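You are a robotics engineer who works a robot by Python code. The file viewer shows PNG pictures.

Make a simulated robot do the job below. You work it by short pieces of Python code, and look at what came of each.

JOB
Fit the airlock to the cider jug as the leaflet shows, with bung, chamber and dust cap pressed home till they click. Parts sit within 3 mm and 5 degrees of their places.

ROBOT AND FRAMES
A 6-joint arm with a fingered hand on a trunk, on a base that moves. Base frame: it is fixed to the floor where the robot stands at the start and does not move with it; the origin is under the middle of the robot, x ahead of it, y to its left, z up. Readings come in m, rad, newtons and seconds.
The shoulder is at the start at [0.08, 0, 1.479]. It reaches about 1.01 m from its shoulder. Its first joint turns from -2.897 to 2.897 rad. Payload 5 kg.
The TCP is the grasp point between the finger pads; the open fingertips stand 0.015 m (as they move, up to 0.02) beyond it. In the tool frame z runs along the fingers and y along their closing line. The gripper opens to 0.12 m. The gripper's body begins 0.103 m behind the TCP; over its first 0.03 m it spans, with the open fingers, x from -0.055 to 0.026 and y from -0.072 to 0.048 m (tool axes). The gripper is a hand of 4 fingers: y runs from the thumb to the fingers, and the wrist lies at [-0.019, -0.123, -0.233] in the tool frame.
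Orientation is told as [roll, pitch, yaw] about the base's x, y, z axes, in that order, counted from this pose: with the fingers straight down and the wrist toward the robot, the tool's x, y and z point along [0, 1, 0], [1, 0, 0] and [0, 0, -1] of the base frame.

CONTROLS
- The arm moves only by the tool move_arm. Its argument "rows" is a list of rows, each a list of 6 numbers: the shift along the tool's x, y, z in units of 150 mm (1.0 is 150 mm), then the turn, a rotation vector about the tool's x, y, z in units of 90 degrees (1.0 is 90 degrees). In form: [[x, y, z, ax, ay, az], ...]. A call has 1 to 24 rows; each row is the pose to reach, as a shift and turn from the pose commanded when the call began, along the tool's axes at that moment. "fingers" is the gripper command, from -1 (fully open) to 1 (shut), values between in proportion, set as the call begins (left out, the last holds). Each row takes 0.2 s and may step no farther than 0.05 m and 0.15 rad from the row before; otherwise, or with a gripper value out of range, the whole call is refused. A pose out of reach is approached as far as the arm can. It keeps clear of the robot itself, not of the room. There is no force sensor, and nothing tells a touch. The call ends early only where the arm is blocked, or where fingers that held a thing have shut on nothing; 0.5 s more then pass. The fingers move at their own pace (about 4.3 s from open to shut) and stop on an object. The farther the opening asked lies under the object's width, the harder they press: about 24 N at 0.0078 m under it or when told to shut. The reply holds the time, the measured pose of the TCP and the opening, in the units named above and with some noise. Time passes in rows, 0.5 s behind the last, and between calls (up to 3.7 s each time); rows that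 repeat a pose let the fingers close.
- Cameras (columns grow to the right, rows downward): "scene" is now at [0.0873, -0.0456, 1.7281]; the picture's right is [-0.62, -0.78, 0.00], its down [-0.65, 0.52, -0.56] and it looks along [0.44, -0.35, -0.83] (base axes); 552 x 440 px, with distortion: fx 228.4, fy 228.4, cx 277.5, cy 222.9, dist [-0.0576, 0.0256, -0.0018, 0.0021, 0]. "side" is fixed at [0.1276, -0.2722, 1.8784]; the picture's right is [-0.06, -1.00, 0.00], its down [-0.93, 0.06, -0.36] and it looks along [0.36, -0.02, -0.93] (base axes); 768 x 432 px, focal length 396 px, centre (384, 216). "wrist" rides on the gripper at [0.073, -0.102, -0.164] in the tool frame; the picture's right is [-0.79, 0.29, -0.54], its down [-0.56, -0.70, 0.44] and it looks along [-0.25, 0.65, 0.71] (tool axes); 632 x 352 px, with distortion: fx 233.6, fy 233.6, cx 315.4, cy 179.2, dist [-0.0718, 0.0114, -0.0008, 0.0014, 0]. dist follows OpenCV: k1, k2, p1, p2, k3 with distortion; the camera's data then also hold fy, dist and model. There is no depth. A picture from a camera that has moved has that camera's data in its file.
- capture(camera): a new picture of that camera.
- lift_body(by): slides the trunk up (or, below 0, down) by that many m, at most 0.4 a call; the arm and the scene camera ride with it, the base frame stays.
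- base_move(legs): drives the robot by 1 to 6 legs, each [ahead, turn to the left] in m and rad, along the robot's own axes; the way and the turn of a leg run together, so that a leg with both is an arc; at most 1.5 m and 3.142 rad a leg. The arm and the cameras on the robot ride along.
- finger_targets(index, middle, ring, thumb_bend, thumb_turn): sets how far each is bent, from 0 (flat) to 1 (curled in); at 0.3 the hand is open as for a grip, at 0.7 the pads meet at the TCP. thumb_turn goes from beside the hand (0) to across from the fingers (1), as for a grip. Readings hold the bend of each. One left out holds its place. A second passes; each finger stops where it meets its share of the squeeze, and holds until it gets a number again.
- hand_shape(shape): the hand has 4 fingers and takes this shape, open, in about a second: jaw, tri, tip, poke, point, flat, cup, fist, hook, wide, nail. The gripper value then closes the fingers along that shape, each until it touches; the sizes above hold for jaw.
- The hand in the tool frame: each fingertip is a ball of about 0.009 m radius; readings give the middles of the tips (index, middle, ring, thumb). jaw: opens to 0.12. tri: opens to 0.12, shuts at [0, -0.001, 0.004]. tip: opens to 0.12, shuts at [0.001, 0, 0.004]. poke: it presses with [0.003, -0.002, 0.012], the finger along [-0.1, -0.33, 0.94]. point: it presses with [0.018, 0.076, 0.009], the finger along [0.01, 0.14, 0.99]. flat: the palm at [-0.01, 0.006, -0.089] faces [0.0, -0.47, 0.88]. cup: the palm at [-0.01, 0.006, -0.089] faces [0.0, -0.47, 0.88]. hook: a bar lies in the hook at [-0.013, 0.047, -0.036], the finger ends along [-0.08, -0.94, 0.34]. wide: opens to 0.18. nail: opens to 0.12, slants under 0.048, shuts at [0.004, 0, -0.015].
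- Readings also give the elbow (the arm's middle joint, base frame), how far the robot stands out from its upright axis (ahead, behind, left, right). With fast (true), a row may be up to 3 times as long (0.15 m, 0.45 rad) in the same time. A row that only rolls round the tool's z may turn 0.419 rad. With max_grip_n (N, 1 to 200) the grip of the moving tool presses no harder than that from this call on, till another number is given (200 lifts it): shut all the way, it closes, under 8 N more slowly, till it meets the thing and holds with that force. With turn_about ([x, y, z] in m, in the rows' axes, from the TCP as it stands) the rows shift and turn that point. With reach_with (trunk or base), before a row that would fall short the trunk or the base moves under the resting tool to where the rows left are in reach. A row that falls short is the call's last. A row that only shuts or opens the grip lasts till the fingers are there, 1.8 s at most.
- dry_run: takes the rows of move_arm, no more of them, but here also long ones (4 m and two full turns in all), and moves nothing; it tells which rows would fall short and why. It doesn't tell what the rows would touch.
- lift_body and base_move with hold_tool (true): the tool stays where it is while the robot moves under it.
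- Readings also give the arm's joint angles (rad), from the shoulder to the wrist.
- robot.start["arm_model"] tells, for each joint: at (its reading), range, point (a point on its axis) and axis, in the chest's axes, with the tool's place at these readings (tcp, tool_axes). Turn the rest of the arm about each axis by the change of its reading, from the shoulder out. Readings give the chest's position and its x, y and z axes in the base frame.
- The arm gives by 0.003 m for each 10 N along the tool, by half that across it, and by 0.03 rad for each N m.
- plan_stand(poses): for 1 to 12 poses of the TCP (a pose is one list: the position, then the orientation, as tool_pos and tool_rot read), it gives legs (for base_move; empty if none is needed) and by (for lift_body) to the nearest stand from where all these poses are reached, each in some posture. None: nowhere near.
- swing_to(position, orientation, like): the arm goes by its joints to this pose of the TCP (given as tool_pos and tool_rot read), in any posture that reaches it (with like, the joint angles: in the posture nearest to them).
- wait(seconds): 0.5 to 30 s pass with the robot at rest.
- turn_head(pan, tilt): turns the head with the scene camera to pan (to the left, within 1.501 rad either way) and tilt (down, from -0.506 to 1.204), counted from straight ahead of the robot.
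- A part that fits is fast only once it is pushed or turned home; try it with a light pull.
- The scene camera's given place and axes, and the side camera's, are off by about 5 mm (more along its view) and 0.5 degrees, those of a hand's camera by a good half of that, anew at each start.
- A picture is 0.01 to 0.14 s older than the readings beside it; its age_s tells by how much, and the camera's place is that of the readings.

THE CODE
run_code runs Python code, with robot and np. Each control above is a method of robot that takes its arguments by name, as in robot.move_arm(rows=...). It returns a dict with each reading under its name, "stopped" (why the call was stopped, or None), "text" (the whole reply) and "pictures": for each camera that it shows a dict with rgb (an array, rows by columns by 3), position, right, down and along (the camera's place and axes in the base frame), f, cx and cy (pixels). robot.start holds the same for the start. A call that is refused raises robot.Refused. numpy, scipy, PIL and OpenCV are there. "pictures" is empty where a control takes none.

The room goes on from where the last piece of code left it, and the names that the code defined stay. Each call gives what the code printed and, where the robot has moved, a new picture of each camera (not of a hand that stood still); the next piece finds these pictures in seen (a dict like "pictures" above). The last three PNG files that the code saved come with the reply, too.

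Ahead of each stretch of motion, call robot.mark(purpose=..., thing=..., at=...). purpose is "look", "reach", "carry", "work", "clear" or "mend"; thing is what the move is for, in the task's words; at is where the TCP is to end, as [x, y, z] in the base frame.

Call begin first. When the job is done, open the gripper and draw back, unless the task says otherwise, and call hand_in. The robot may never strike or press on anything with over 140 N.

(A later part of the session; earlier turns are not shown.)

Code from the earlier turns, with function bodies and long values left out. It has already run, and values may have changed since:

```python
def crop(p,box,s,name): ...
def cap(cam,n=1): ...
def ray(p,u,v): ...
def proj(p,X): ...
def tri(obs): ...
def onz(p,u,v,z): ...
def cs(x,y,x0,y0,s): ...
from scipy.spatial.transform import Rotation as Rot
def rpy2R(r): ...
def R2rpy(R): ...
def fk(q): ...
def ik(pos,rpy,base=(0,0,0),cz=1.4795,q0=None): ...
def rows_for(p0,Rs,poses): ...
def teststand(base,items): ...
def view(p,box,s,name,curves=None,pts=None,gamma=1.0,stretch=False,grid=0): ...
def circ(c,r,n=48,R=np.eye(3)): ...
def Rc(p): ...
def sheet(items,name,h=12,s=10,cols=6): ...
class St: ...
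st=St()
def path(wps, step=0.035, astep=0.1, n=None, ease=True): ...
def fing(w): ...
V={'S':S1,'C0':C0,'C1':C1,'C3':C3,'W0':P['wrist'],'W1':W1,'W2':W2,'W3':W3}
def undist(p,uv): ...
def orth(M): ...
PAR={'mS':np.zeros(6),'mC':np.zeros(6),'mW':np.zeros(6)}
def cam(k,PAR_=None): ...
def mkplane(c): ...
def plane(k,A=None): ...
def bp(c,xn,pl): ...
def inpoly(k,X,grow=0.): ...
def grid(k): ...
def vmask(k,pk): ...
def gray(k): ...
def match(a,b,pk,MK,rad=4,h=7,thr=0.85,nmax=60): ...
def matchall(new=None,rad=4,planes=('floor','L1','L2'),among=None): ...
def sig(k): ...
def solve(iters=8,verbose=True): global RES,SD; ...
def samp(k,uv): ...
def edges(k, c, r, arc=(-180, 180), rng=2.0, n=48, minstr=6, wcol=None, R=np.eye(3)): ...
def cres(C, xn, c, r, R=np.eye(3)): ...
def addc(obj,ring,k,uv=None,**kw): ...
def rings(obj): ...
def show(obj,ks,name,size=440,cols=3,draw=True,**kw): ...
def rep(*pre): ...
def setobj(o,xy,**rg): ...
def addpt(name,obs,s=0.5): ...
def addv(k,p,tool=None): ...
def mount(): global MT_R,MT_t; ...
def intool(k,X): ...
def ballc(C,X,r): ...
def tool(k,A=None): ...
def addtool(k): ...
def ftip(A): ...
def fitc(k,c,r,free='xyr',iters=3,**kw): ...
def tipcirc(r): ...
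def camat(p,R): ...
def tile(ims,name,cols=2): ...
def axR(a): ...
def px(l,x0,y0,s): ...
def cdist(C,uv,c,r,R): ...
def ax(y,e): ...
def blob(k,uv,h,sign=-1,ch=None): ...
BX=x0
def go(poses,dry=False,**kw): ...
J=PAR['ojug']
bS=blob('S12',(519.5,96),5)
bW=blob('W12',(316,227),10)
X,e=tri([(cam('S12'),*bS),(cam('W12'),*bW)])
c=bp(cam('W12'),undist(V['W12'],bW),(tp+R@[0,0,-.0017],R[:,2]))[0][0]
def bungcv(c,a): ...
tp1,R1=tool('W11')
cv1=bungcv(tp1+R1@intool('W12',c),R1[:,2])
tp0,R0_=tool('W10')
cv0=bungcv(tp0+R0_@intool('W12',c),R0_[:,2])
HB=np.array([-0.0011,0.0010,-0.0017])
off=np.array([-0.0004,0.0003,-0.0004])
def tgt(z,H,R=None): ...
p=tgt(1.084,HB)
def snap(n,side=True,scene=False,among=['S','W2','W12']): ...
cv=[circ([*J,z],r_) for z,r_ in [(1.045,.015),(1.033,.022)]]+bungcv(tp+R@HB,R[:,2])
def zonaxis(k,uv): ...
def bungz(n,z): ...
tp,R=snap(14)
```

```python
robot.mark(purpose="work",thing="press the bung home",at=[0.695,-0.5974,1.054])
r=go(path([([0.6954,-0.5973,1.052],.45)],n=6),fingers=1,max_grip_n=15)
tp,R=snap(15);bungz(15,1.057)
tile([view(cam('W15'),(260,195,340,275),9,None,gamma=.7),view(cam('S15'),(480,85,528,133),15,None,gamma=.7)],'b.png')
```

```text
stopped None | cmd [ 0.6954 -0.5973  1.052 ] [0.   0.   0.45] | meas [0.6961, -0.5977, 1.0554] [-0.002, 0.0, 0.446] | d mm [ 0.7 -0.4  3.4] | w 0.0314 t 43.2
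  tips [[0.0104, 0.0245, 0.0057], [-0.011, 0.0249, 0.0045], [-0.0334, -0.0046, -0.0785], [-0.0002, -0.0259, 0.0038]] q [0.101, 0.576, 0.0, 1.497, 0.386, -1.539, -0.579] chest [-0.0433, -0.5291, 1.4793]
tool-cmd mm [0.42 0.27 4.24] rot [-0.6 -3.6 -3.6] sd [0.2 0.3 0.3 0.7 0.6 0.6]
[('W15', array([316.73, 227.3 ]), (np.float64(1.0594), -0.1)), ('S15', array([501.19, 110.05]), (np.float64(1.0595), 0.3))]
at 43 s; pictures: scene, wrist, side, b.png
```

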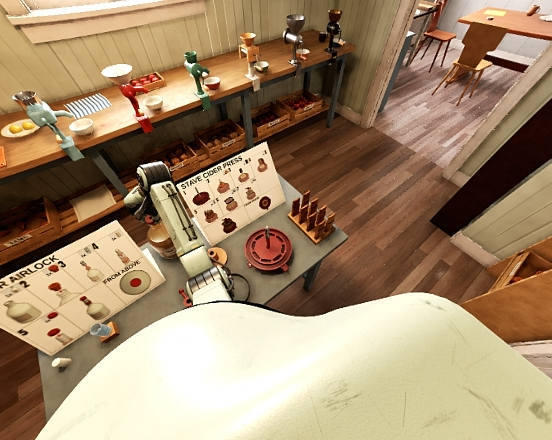

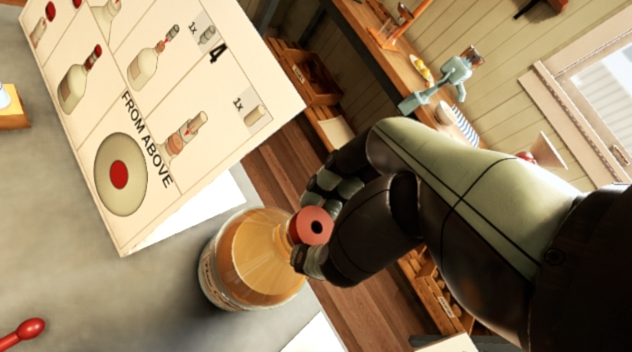

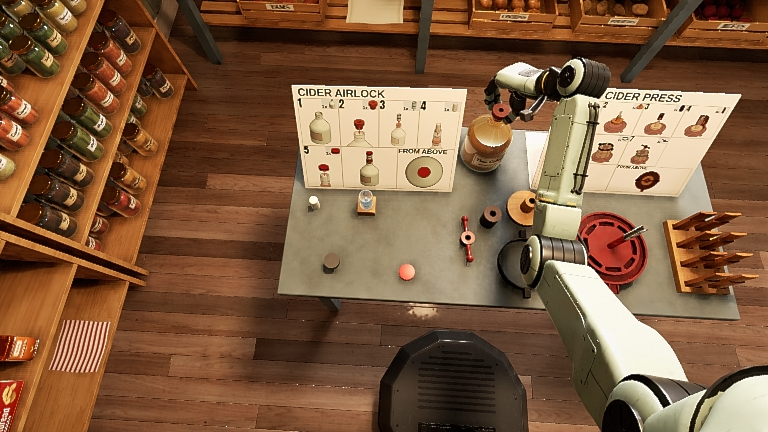

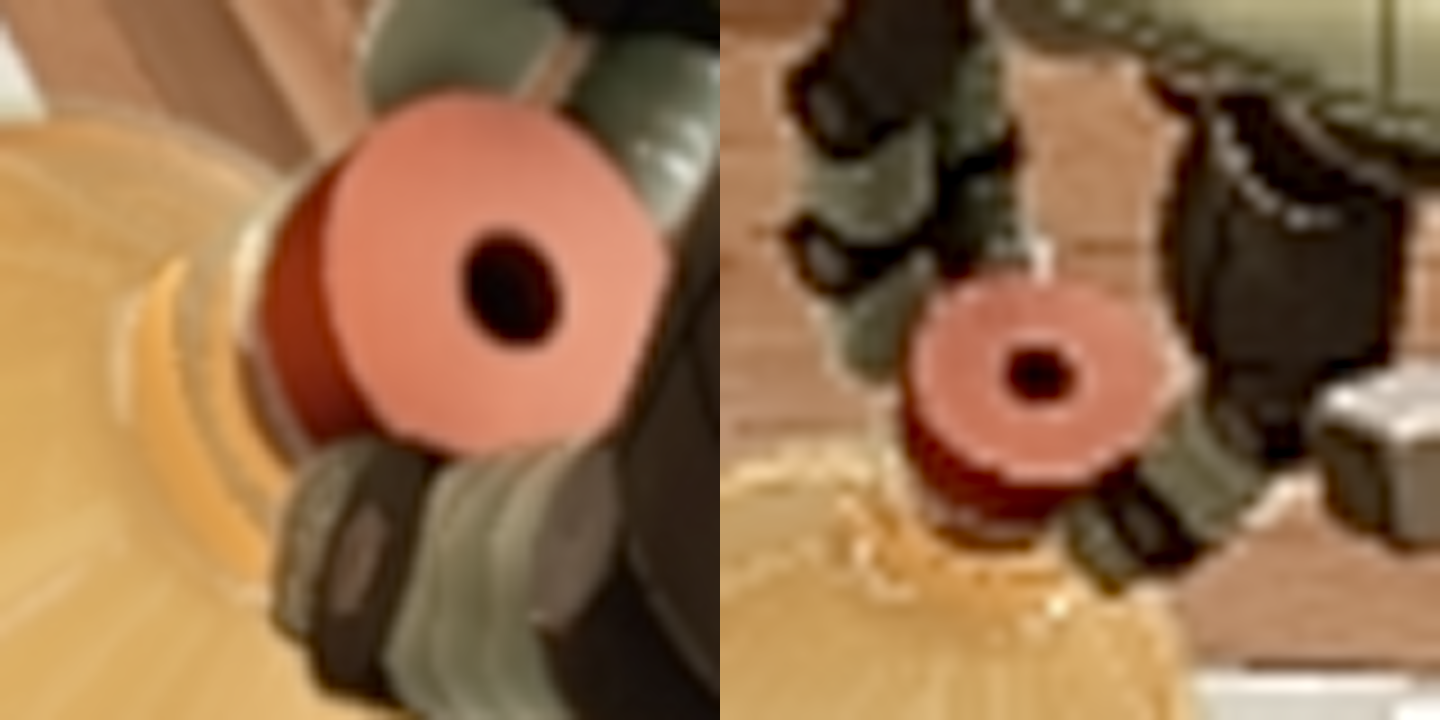

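```python
r=go(path([([0.6952,-0.5973,1.0455],.45)],n=4),fingers=1,max_grip_n=22)
tp,R=snap(16);bungz(16,1.058)
tile([view(cam('W16'),(260,195,340,275),9,None,gamma=.7),view(cam('S16'),(480,85,528,133),15,None,gamma=.7)],'b.png')
```

```text
stopped None | cmd [ 0.6952 -0.5973  1.0455] [0.   0.   0.45] | meas [0.6967, -0.5974, 1.0543] [-0.005, -0.01, 0.447] | d mm [ 1.5 -0.1  8.8] | w 0.0314 t 44.2
  tips [[0.011, 0.0232, 0.0037], [-0.0118, 0.0252, 0.0041], [-0.0334, -0.0046, -0.0785], [-0.0005, -0.0265, 0.0033]] q [0.101, 0.574, 0.0, 1.492, 0.387, -1.527, -0.583] chest [-0.046, -0.5305, 1.4781]
tool-cmd mm [0.48 0.48 9.61] rot [ -0.1 -10.4  -3.4] sd [0.2 0.2 0.3 0.7 0.6 0.6]
[('W16', array([317.41, 226.98]), (np.float64(1.059), 0.1)), ('S16', array([501.18, 110.04]), (np.float64(1.0595), 0.4))]
at 44 s; pictures: scene, wrist, side, b.png
```

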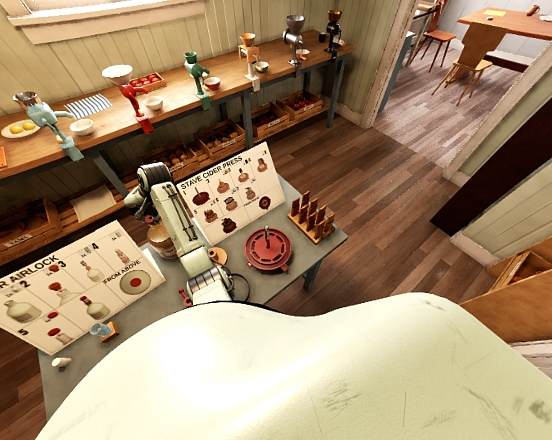

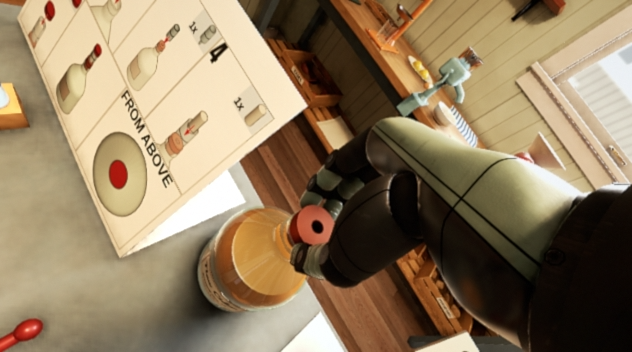

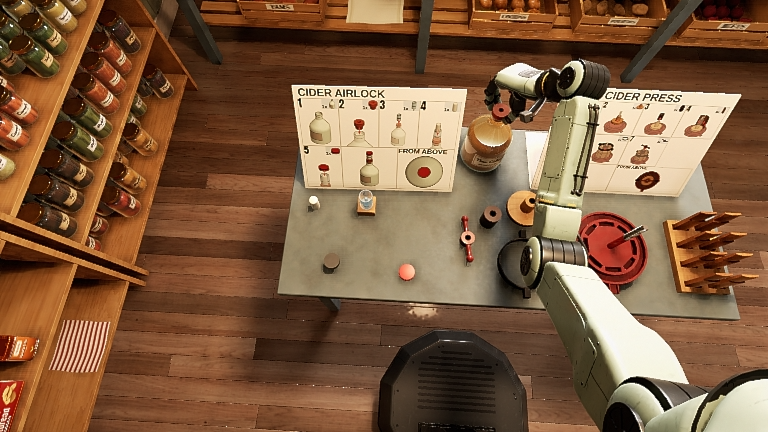

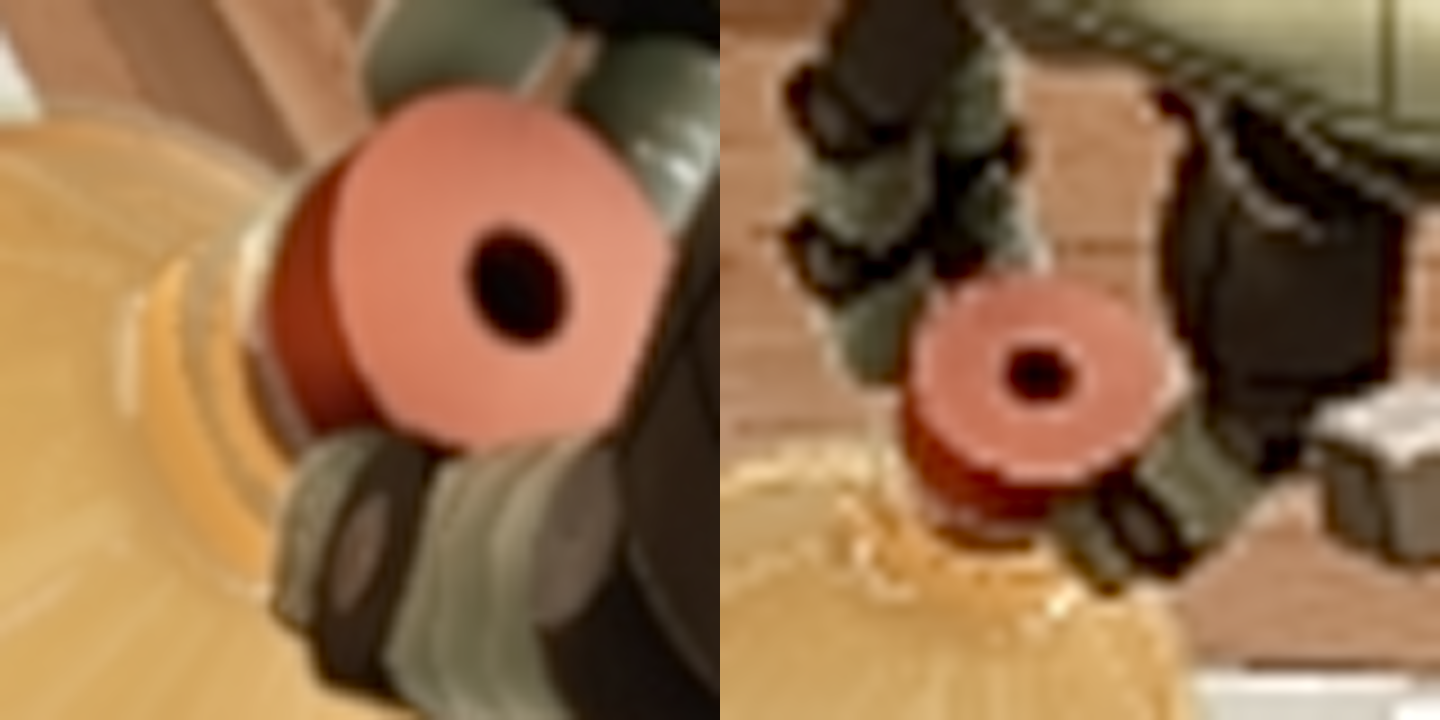

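```python
robot.mark(purpose="work",thing="light pull on the bung",at=[0.695,-0.5974,1.058])
r=go(path([([0.6953,-0.5973,1.059],.45)],n=4),fingers=1,max_grip_n=6)
tp,R=snap(17);bungz(17,1.06)
def jugchk(k,arc=(-100,100)): 
    c,r_,n,e=fitc(k,[*PAR['ojug'],PAR['ojug_cider'][0]],PAR['ojug_cider'][1],free='xy',arc=arc,wcol=[0,.7,.7],n=72);return ((c[:2]-PAR['ojug'])*1000).round(2)
print([jugchk(k) for k in ['W12','W13','W14','W16','W17','S','S13','S16','S17']])
tile([view(cam('W17'),(260,195,340,275),9,None,gamma=.7),view(cam('S17'),(480,85,528,133),15,None,gamma=.7)],'b.png')
```

```text
stopped None | cmd [ 0.6953 -0.5973  1.059 ] [0.   0.   0.45] | meas [0.6955, -0.5979, 1.0567] [0.001, 0.0, 0.448] | d mm [ 0.2 -0.6 -2.3] | w 0.0319 t 45.5
  tips [[0.0106, 0.0251, 0.0046], [-0.011, 0.0259, 0.0053], [-0.0334, -0.0046, -0.0785], [0.0004, -0.0263, 0.004]] q [0.101, 0.576, 0.0, 1.504, 0.384, -1.548, -0.576] chest [-0.042, -0.5314, 1.4784]
tool-cmd mm [ 0.37  0.39 -2.13] rot [-0.5  0.4 -2.7] sd [0.2 0.2 0.3 0.7 0.6 0.6]
[('W17', array([316.29, 227.26]), (np.float64(1.0592), 0.2)), ('S17', array([501.18, 110.05]), (np.float64(1.0594), 0.4))]
[array([ 0.18, -0.17]), array([ 0.29, -0.05]), array([0.12, 0.2 ]), array([0.22, 0.23]), array([0.37, 0.27]), array([-0.32,  0.13]), array([-0.46, -0.01]), array([-0.47, -0.03]), array([-0.49, -0.03])]
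at 45 s; pictures: scene, wrist, side, b.png
```

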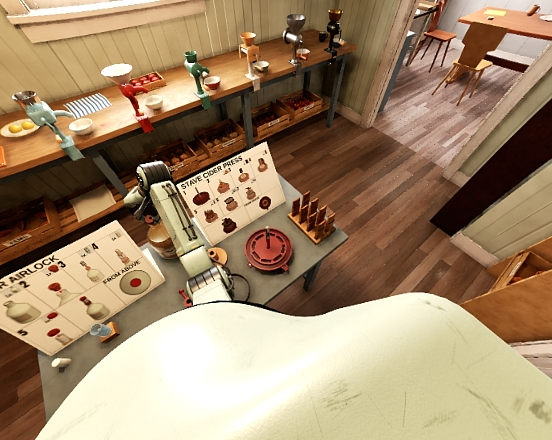

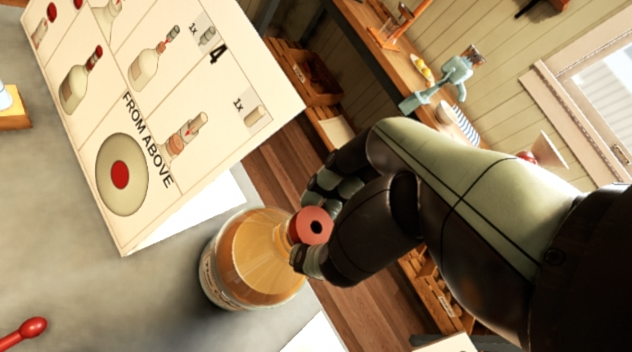

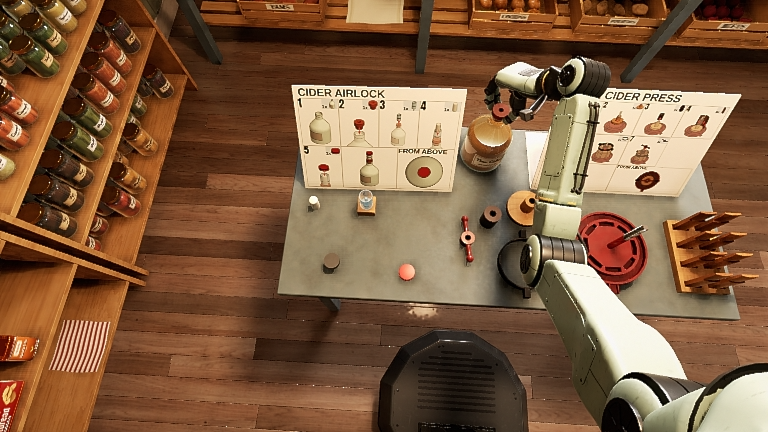

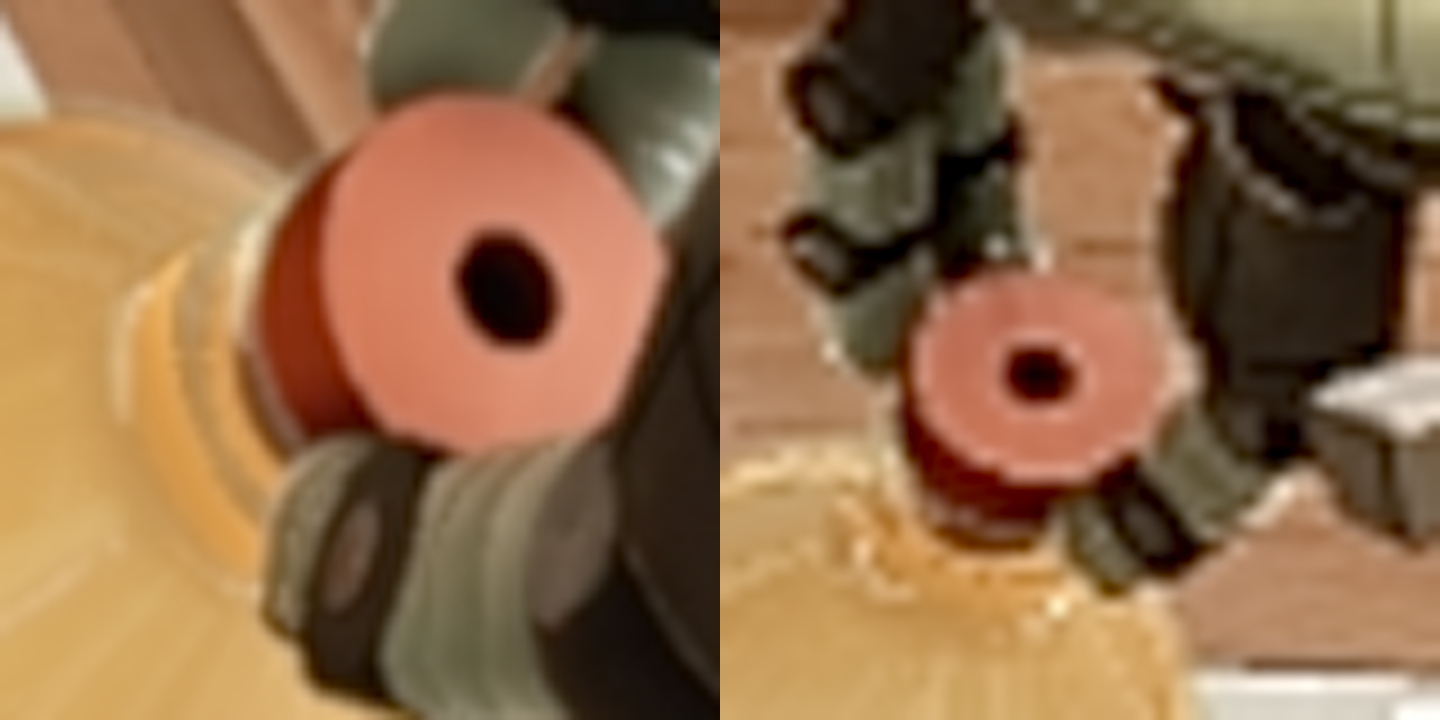

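```python
setobj('ch',[.545,-.2508],top=[.927,.0175],bot=[.872,.0175],line=[.892,.0175])
show('ch',['S','C0','C3','W7','W8','W12'],'a.png')
show('ch',['W11','W7'],'b.png',size=700,draw=False)
```

```text
at 45 s; pictures: a.png, b.png
```

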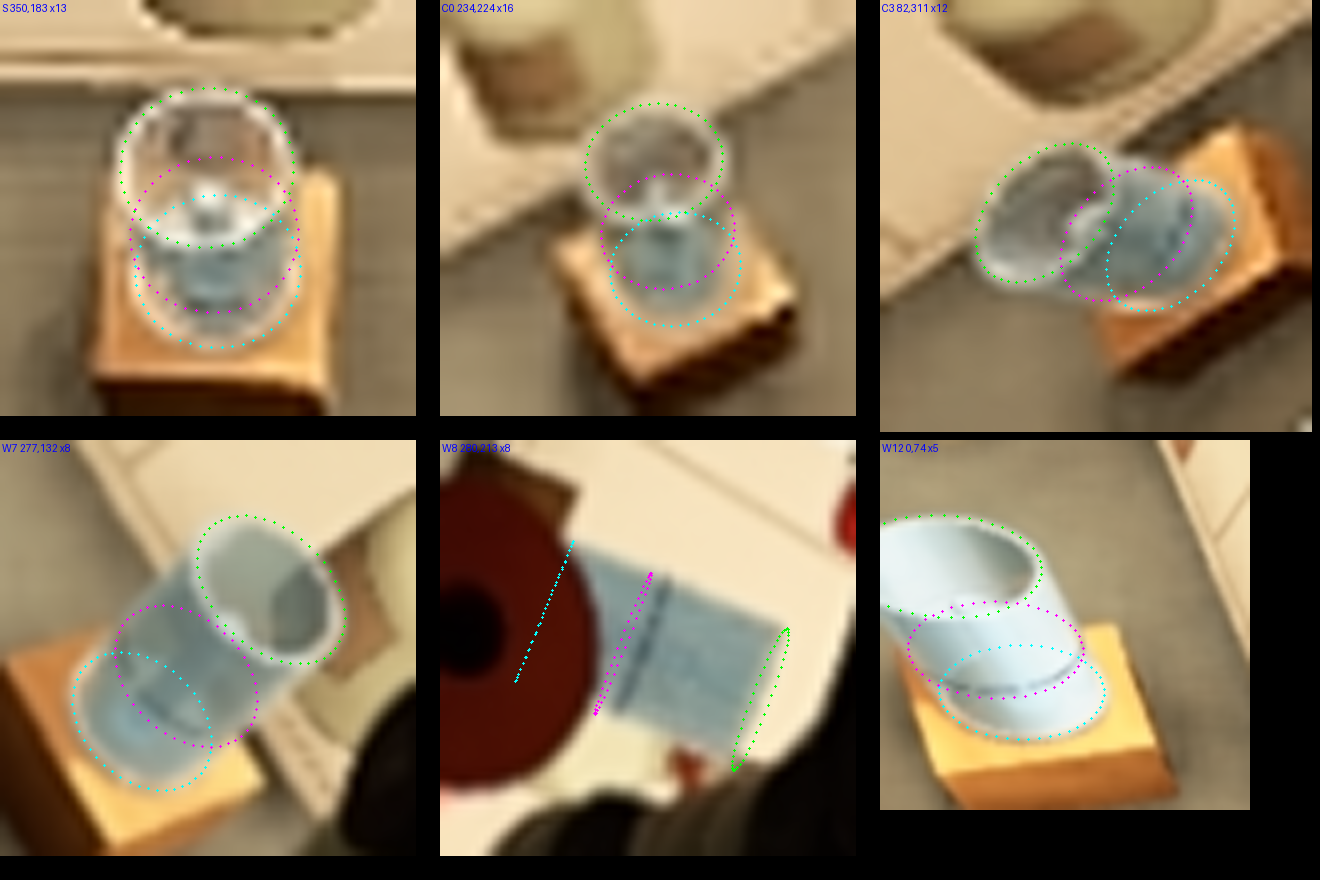

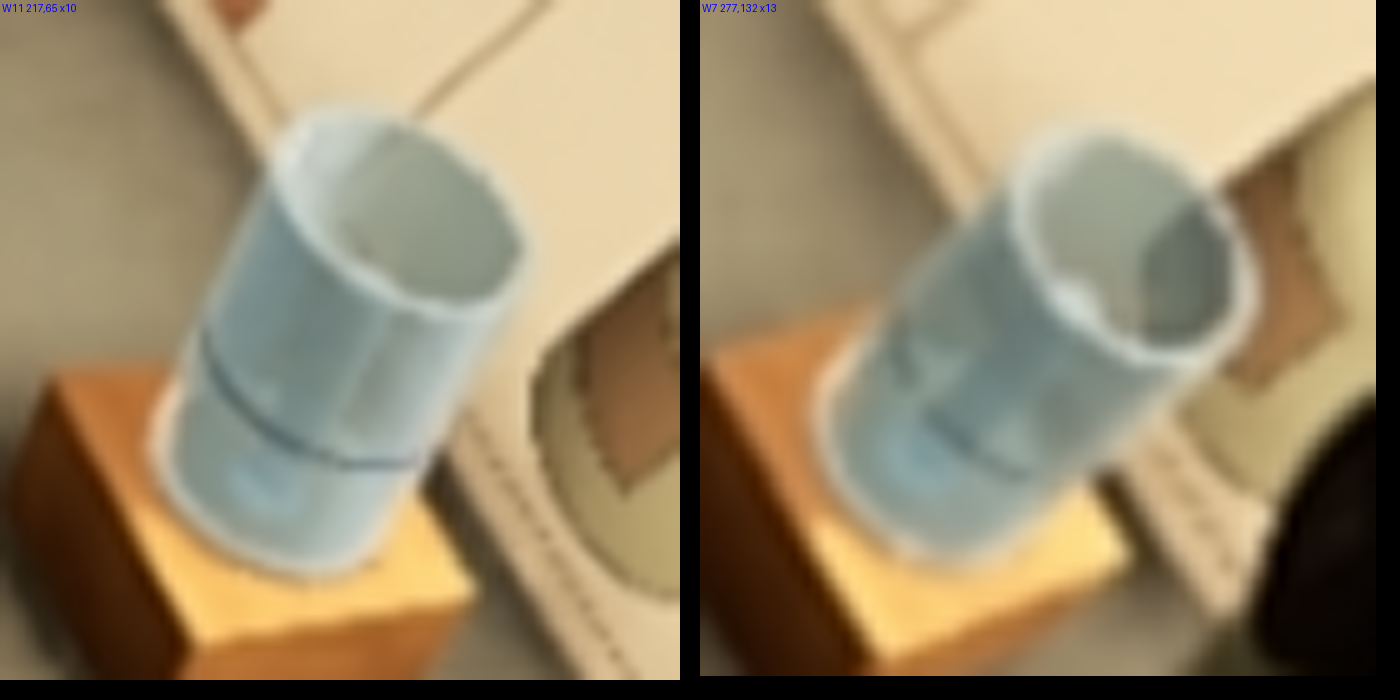

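```python
LC={k:bp(cam('S'),undist(V['S'],uv),plane(k))[0] for k,uv in {'L1':[(291.5,85),(467.3,89),(452,192),(305.2,188)],'L2':[(563,86),(741.8,94),(678,197),(531,189)]}.items()}
def drect(X,c):
    e1=c[1]-c[0];e2=c[3]-c[0];d=X-c[0];a=np.clip(d@e1/(e1@e1),0,1);b=np.clip(d@e2/(e2@e2),0,1)
    return np.linalg.norm(d-a[:,None]*e1-b[:,None]*e2,axis=1)
def clear(poses,w,extra=()):
    y=w/2+.0095;S=[(x,y,.005,.009) for x in(-.011,.011)]+[(x,y+.018,-.005,.01) for x in(-.011,.011)]+[(x,y+.031,-.04,.011) for x in(-.011,.015)]+[(0,-y,.003,.01),(0,-y-.01,-.025,.012),(0,-y-.01,-.06,.016),(-.033,.035,-.03,.011),(-.033,0,-.045,.011),(.073,-.102,-.164,.03),(-.01,.03,-.09,.04)]+list(extra)
    S=np.array(S);ps=[(st.p,st.R)]+list(poses);m=[]
    for (p,R),(p2,R2) in zip(ps[:-1],ps[1:]):
        for t in (.33,.66,1): m.append(min((drect(p+(p2-p)*t+S[:,:3]@R2.T,c)-S[:,3]).min() for c in LC.values()))
    return round(min(m),3),int(np.argmin(m))//3
print(LC)
robot.mark(purpose="clear",thing="bung",at=[0.692,-0.598,1.095])
r=go([(st.p+[0,0,0],st.R)],fingers=fing(0.054))
pp=path([([0.691,-0.598,1.092],.45),([0.61,-0.57,1.10],.45),([0.546,-0.37,1.035],.45),([0.5455,-0.2505,0.965],.45)],step=0.034)
print(len(pp),clear(pp,0.054),go(pp,dry=True))
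if clear(pp,0.054)[0]>0.015:
    robot.mark(purpose="reach",thing="airlock chamber",at=[0.545,-0.2508,0.906])
    r=go(pp)
    tp,R=snap(18,among=['S','W2','W12','W7','W11','W5'])
    show('ch',['W18'],'a.png',size=900)
```

```text
{'L1': array([[ 0.76638073, -0.09034901,  1.1057365 ],
       [ 0.72839314, -0.50839808,  1.10621061],
       [ 0.57794839, -0.49558492,  0.84447504],
       [ 0.61655784, -0.07597183,  0.84482733]]), 'L2': array([[ 0.7227262 , -0.73775452,  1.10640986],
       [ 0.67295407, -1.15456988,  1.10735069],
       [ 0.52225277, -1.13688847,  0.84463969],
       [ 0.57274404, -0.72286839,  0.84551505]])}
stopped None | cmd [ 0.6953 -0.5973  1.059 ] [0.   0.   0.45] | meas [0.6944, -0.5972, 1.0591] [0.001, 0.0, 0.448] | d mm [-0.9  0.1  0.1] | w 0.0527 t 47.0
  tips [[0.0113, 0.0358, 0.0045], [-0.0108, 0.0355, 0.0058], [-0.0331, -0.0081, -0.0661], [0.0, -0.0371, 0.0045]] q [0.101, 0.579, 0.0, 1.503, 0.384, -1.552, -0.574] chest [-0.0432, -0.5308, 1.4789]
16 (np.float64(0.04), 0) every row is in reach
fingertips at the last pose, as now bent (base frame): [[0.573, -0.225, 0.96], [0.582, -0.245, 0.96], [0.552, -0.284, 1.031], [0.512, -0.267, 0.961]]
stopped None | cmd [ 0.5455 -0.2505  0.965 ] [0.   0.   0.45] | meas [0.5469, -0.2505, 0.9642] [0.0, 0.002, 0.448] | d mm [ 1.4  0.  -0.8] | w 0.0528 t 50.7
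  tips [[0.0113, 0.0358, 0.0045], [-0.0108, 0.0355, 0.0058], [-0.0327, -0.0077, -0.0651], [0.0, -0.0371, 0.0045]] q [-0.618, 0.248, 0.0, 1.749, -0.031, -1.353, 0.044] chest [-0.0432, -0.5306, 1.4789]
tool-cmd mm [ 1.38 -0.45  0.34] rot [-1.7  0.9 -3.5] sd [0.3 0.3 0.3 0.7 0.7 0.7]
at 51 s; pictures: scene, wrist, side, a.png
```

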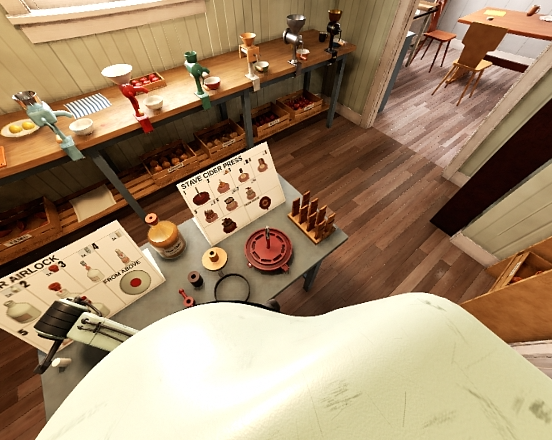

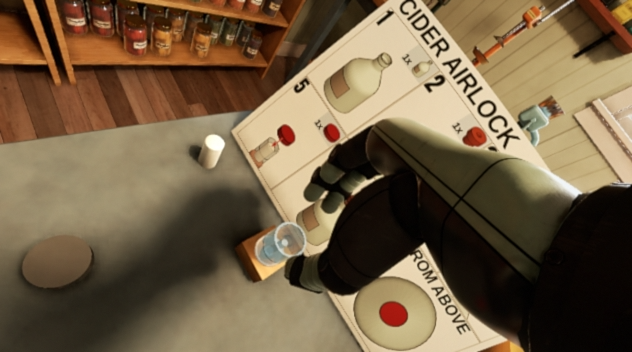

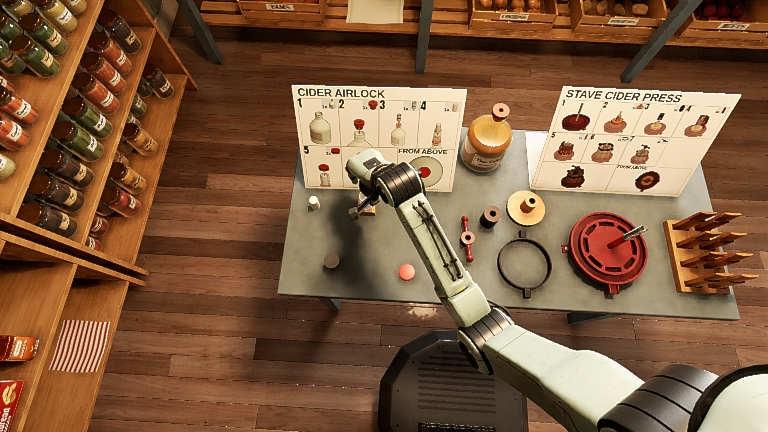

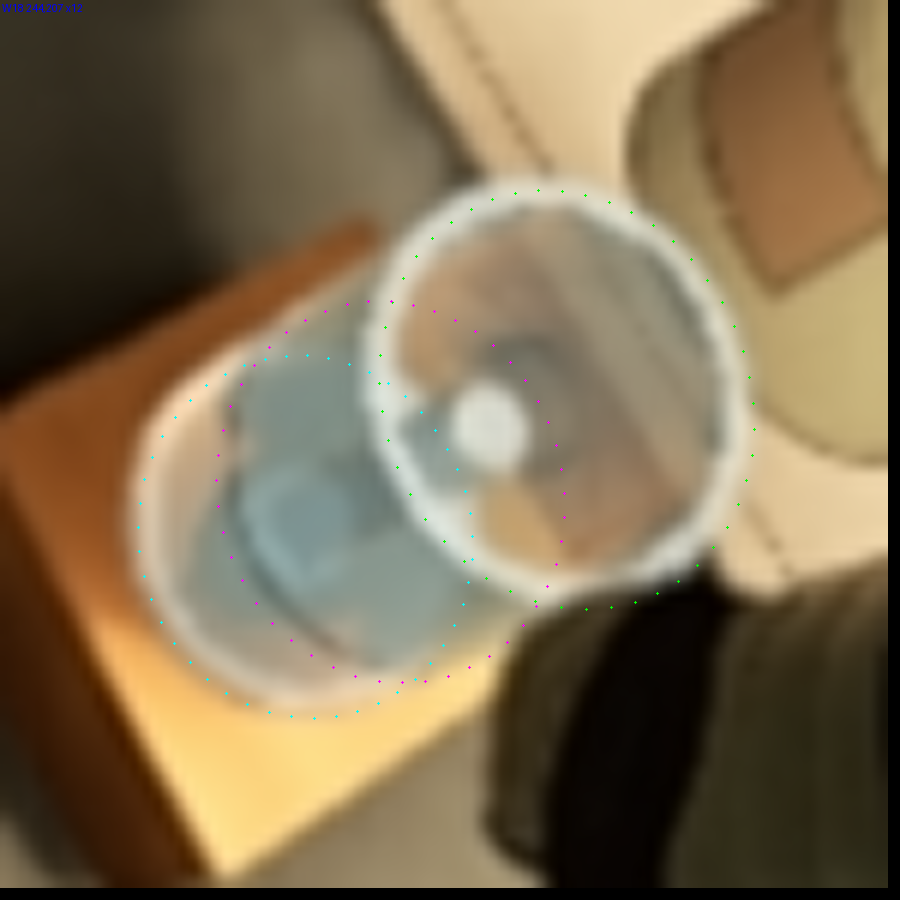

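```python
def ridge(k,c,r,arc=(-180,180),rng=2.0,n=48,minstr=6,wcol=(.2,.4,.4),R=np.eye(3),hw=1.5):
    C=cam(k);c=np.array(c);d=R.T@(C['position']-c);a0=np.arctan2(d[1],d[0])
    arcs=[arc] if np.isscalar(arc[0]) else arc
    t=np.concatenate([a0+np.radians(np.arange(a,b,360/n)) for a,b in arcs])
    f=lambda t:proj(C,c+r*np.stack([np.cos(t),np.sin(t),0*t],1)@R.T)
    uv=f(t);tg=f(t+.01)-uv;nn=np.stack([tg[:,1],-tg[:,0]],1);nn/=np.linalg.norm(nn,axis=1)[:,None]
    m=int(hw*20);s=np.arange(-rng-hw,rng+hw+.01,0.05);pr=samp(k,uv[:,None]+nn[:,None]*s[None,:,None])@np.array(wcol)
    g=pr[:,m:-m]-(pr[:,2*m:]+pr[:,:-2*m])/2;g2=pr[:,m:-m]-np.maximum(pr[:,2*m:],pr[:,:-2*m]);s=s[m:-m];out=[]
    for i in range(len(t)):
        j=g[i].argmax()
        if j in(0,len(s)-1) or g[i,j]<minstr or g2[i,j]<0.15*g[i,j] or uv[i,0]<3:continue
        out.append(uv[i]+nn[i]*s[j])
    return np.array(out).reshape(-1,2)
PAR['och_top']=np.array([.927,.0168]);PAR['och_line']=np.array([.896,.0177])
for it in range(3):
    for k in ['W18','W7','W11','S']: addc('ch','top',k,uv=ridge(k,[*PAR['och'],PAR['och_top'][0]],PAR['och_top'][1]))
    for k in ['W18','W7','W11','W12','W8']: addc('ch','line',k,uv=ridge(k,[*PAR['och'],PAR['och_line'][0]],PAR['och_line'][1],arc=(-70,70),wcol=(-.3,-.5,-.2),minstr=4))
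    addc('float','top','W18',n=24,wcol=[.3,.3,.6]);addc('solid','top','W18')
    solve(3,False)
rep('och','ofloat','m');print({k:v for k,v in RES.items() if 'ch' in k})
b=blob('W18',(284.8,242.7),5,sign=1);o_,d=ray(cam('W18'),*b);t=((PAR['och']-o_[:2])@d[:2])/(d[:2]@d[:2]);print('pipe top',o_+t*d)
for k in ['W18','W11','W7','W12']: print(fitc(k,[*PAR['och'],.872],.0175,free='z',arc=(-60,60),wcol=[0,.3,.7]))
show('ch',['W18','W11','W7','W8'],'a.png',size=620,cols=2)
print(tri([(cam('W18'),244+220/12,207+885/12),(cam('W11'),217+195/10,65+648/10),(cam('W7'),277+180/13,132+660/13),(cam('W12'),58/5,74+335/5)]))
```

```text
mS [-0.9  0.3 -4.6 -3.   0.6 -0.7] +- [0.6 0.7 0.8 0.5 0.5 0.5]
mC [ -4.2   2.4   3.1   5.4   1.3 -10.3] +- [0.8 0.9 0.8 0.9 0.8 0.8]
mW [ 0.4 -1.7 -3.  -3.6  0.   1.1] +- [0.3 0.4 0.5 0.5 0.4 0.4]
ofloat [ 559.9 -106.5] +- [0.5 0.4]
ofloat_top [886.3  11.4] +- [0.6 0.3]
och [ 545.7 -250. ] +- [0.4 0.3]
och_top [925.5  16.8] +- [0.6 0.2]
och_bot [872.   17.5] +- [1000. 1000.]
och_line [895.9  18.1] +- [0.5 0.4]
{('ch', 'top', 'W18'): (48, 0.13), ('ch', 'top', 'W7'): (38, 0.11), ('ch', 'top', 'W11'): (23, 0.11), ('ch', 'top', 'S'): (48, 0.12), ('ch', 'line', 'W18'): (11, 0.08), ('ch', 'line', 'W7'): (13, 0.13), ('ch', 'line', 'W11'): (18, 0.13), ('ch', 'line', 'W12'): (17, 0.15), ('ch', 'line', 'W8'): (19, 0.08)}
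pipe top [ 0.54561734 -0.25024955  0.9109346 ]
(array([ 0.54566803, -0.24997345,  0.87056973]), np.float64(0.0175), 16, np.float64(0.31573189140375124))
(array([ 0.54566803, -0.24997345,  0.87150257]), np.float64(0.0175), 16, np.float64(0.11107011148704657))
(array([ 0.54566803, -0.24997345,  0.87100249]), np.float64(0.0175), 16, np.float64(0.12448626621071007))
(array([ 0.54566803, -0.24997345,  0.87074424]), np.float64(0.0175), 16, np.float64(0.17930447499187507))
(array([ 0.51899765, -0.27087339,  0.86856399]), [0.0002293640336076442, 0.00040837529865620664, 0.0002690473532594902, 0.00014280253771107787])
at 51 s; pictures: a.png
```

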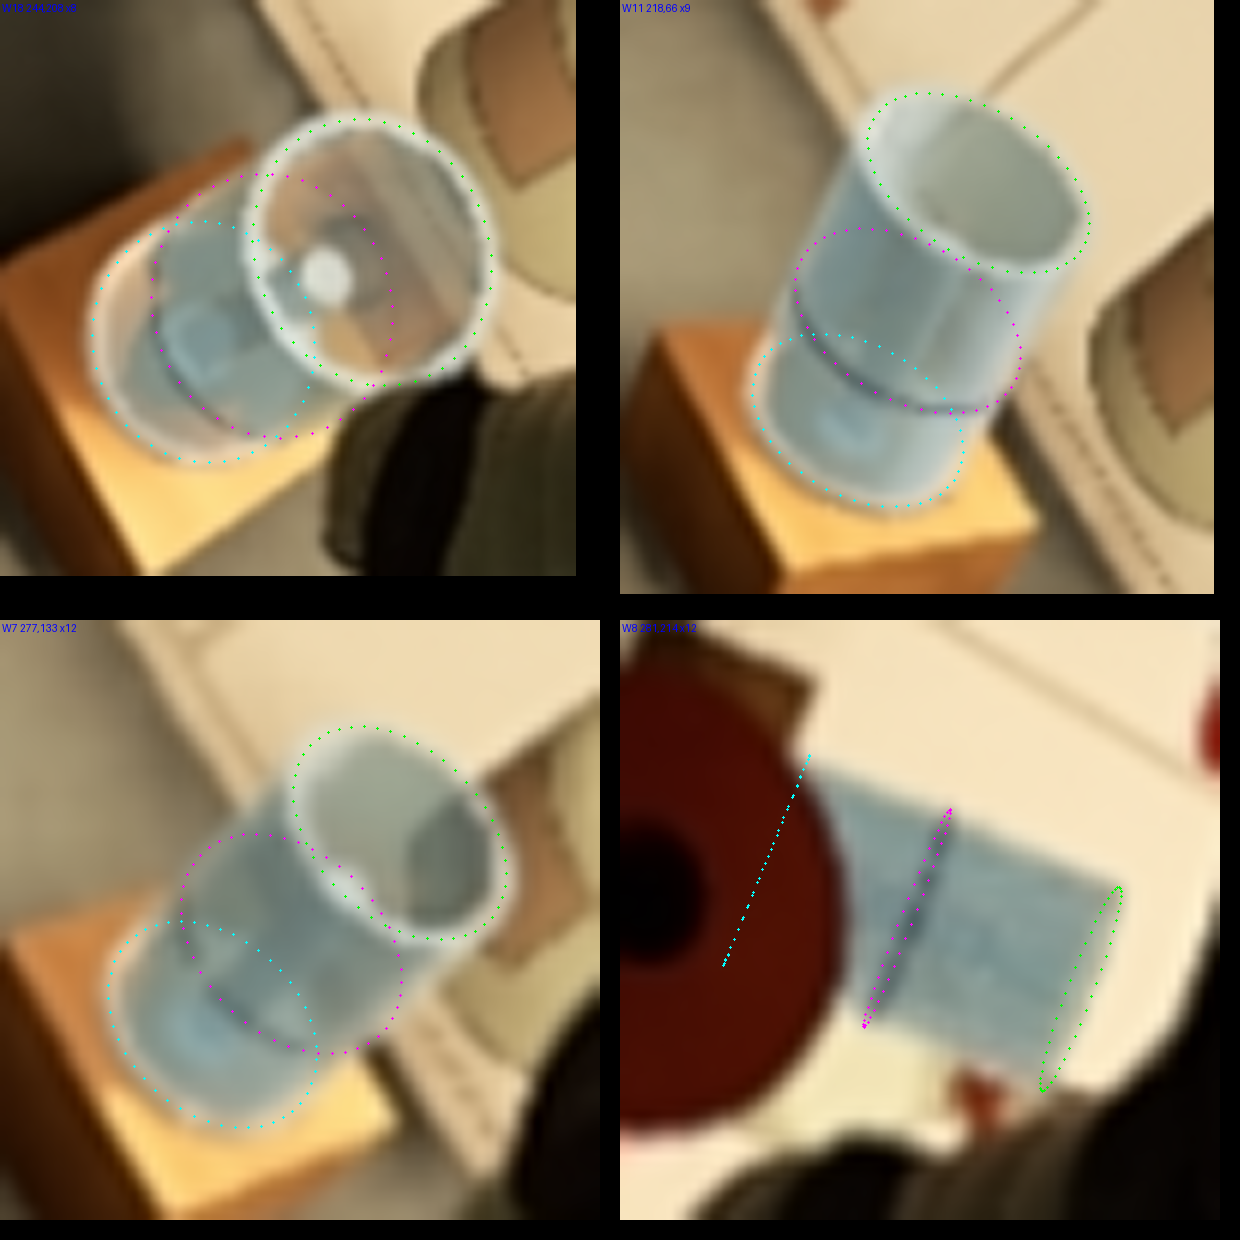

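```python
pg=np.array([*PAR['och'],0.910])-np.array([0.0011,-0.0003,0])
robot.mark(purpose="reach",thing="airlock chamber",at=[0.5457,-0.25,0.91])
r=go(path([(pg+[0,0,0.03],.45),(pg,.45)],step=0.016))
r=go([(st.p,st.R)],fingers=1,max_grip_n=6);print(tipcirc(r),r['bend'])
tp,R=snap(19,among=['S','W18','W7','W11','W5'])
def chcv(c,a): return [circ(c,.0168,R=axR(a)),circ(c+a*.0296,.018,R=axR(a)),circ(c+a*.0545,.0177,R=axR(a)),circ(c+a*.0146,.0035,16,R=axR(a)),circ(c+a*.08,.005,16,R=axR(a))]
c=np.array([*PAR['och'],PAR['och_top'][0]]);HC=intool('W19',c);AC=R.T@[0,0,-1];print(HC,AC)
tile([view(cam('W19'),(265,185,355,275),8,None,curves=cv,gamma=.7) for cv in (None,chcv(c,np.array([0,0,-1.])))],'a.png')
```

```text
stopped None | cmd [ 0.5446 -0.2497  0.91  ] [0.   0.   0.45] | meas [0.5433, -0.2512, 0.9093] [0.001, 0.002, 0.448] | d mm [-1.3 -1.5 -0.7] | w 0.0528 t 52.0
  tips [[0.0113, 0.0358, 0.0045], [-0.0108, 0.0355, 0.0058], [-0.0327, -0.0077, -0.0651], [0.0, -0.0371, 0.0045]] q [-0.62, 0.211, 0.0, 1.632, -0.031, -1.199, 0.051] chest [-0.0433, -0.5307, 1.4789]
stopped None | cmd [ 0.5446 -0.2497  0.91  ] [0.   0.   0.45] | meas [0.5434, -0.251, 0.9095] [0.001, 0.0, 0.448] | d mm [-1.2 -1.3 -0.5] | w 0.0282 t 53.7
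  tips [[0.0118, 0.0215, 0.0054], [-0.0119, 0.0224, 0.0033], [-0.0333, -0.0074, -0.0722], [-0.0007, -0.0257, 0.0037]] q [-0.62, 0.211, 0.0, 1.632, -0.031, -1.197, 0.051] chest [-0.0432, -0.5306, 1.4789]
[-0.9 -0.4 25.3] [0.61, 0.62, 0.99, 0.6, 1.0]
tool-cmd mm [-0.33 -0.79 -0.3 ] rot [ 0.  -0.1 -3.3] sd [0.3 0.2 0.2 0.7 0.7 0.6]
[-0.00014297  0.00142335 -0.01574484] [ 0.00004796 -0.00010114  0.99999999]
at 54 s; pictures: scene, wrist, side, a.png
```

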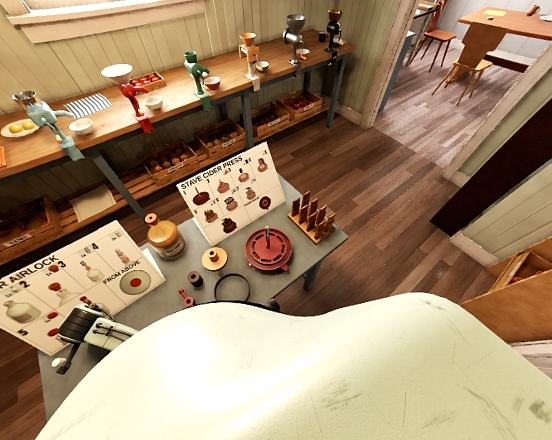

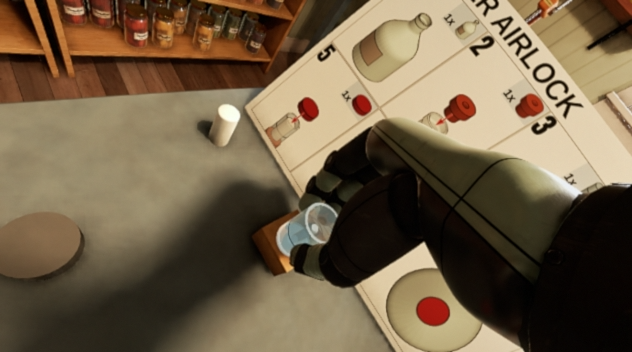

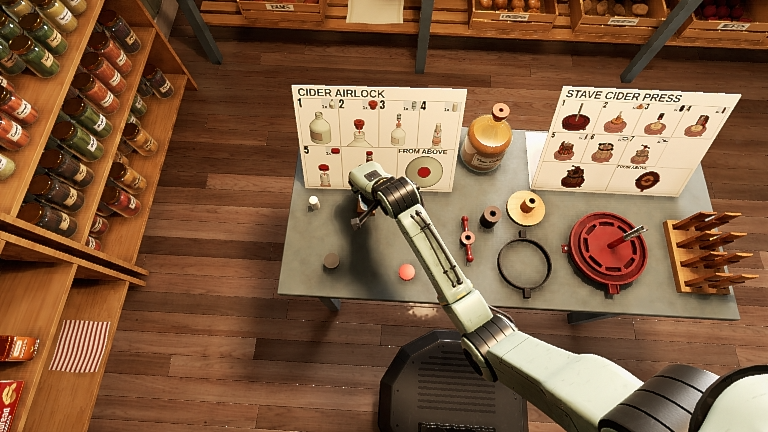

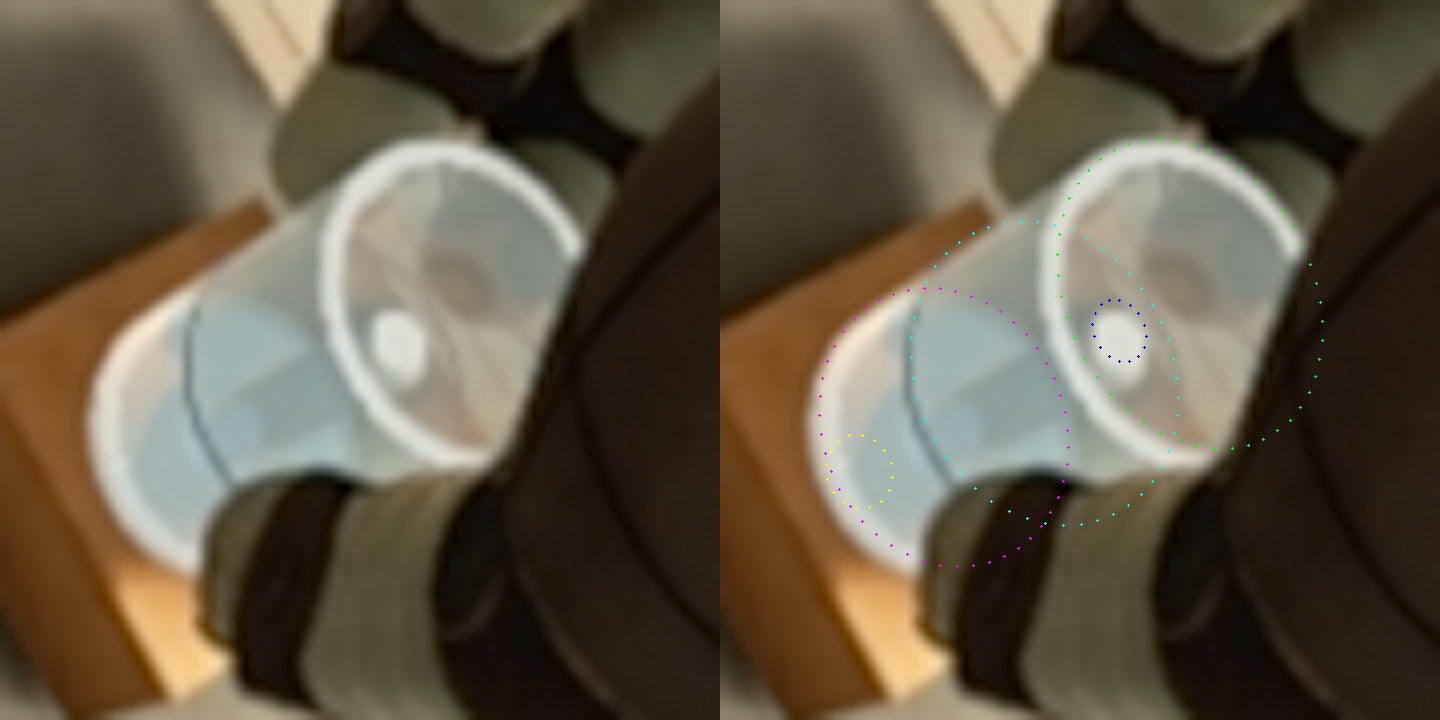

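```python
robot.mark(purpose="carry",thing="airlock chamber to the bung's hole",at=[0.696,-0.5975,1.10])
r=go(path([(st.p+[0,0,0.045],.45)],step=0.009));print(tipcirc(r))
tp,R=snap(20,scene=True,among=['S','W18','W19'])
for k in ['W19','W20']: print(blob(k,(315,228.3),6,sign=1))
tile([view(cam('W20'),(235,185,355,305),6,None,gamma=.7),view(cam('S20'),(340,175,400,235),12,None,gamma=.7)],'a.png')
```

```text
stopped None | cmd [ 0.5446 -0.2497  0.955 ] [0.   0.   0.45] | meas [0.5449, -0.2501, 0.9559] [0.001, 0.0, 0.448] | d mm [ 0.3 -0.4  0.9] | w 0.0282 t 55.5
  tips [[0.0118, 0.0215, 0.0054], [-0.0115, 0.0217, 0.0057], [-0.0329, -0.0061, -0.0769], [-0.0004, -0.0262, 0.0027]] q [-0.621, 0.236, 0.0, 1.733, -0.031, -1.323, 0.047] chest [-0.0432, -0.5306, 1.4789]
[-0.  -0.9 25.3]
tool-cmd mm [-0.11  0.08 -0.29] rot [-0.2  0.3 -4.3] sd [0.3 0.3 0.2 0.7 0.7 0.6]
[315.01574308 228.10727246]
[315.05836501 228.19918225]
at 55 s; pictures: scene, wrist, side, a.png
```

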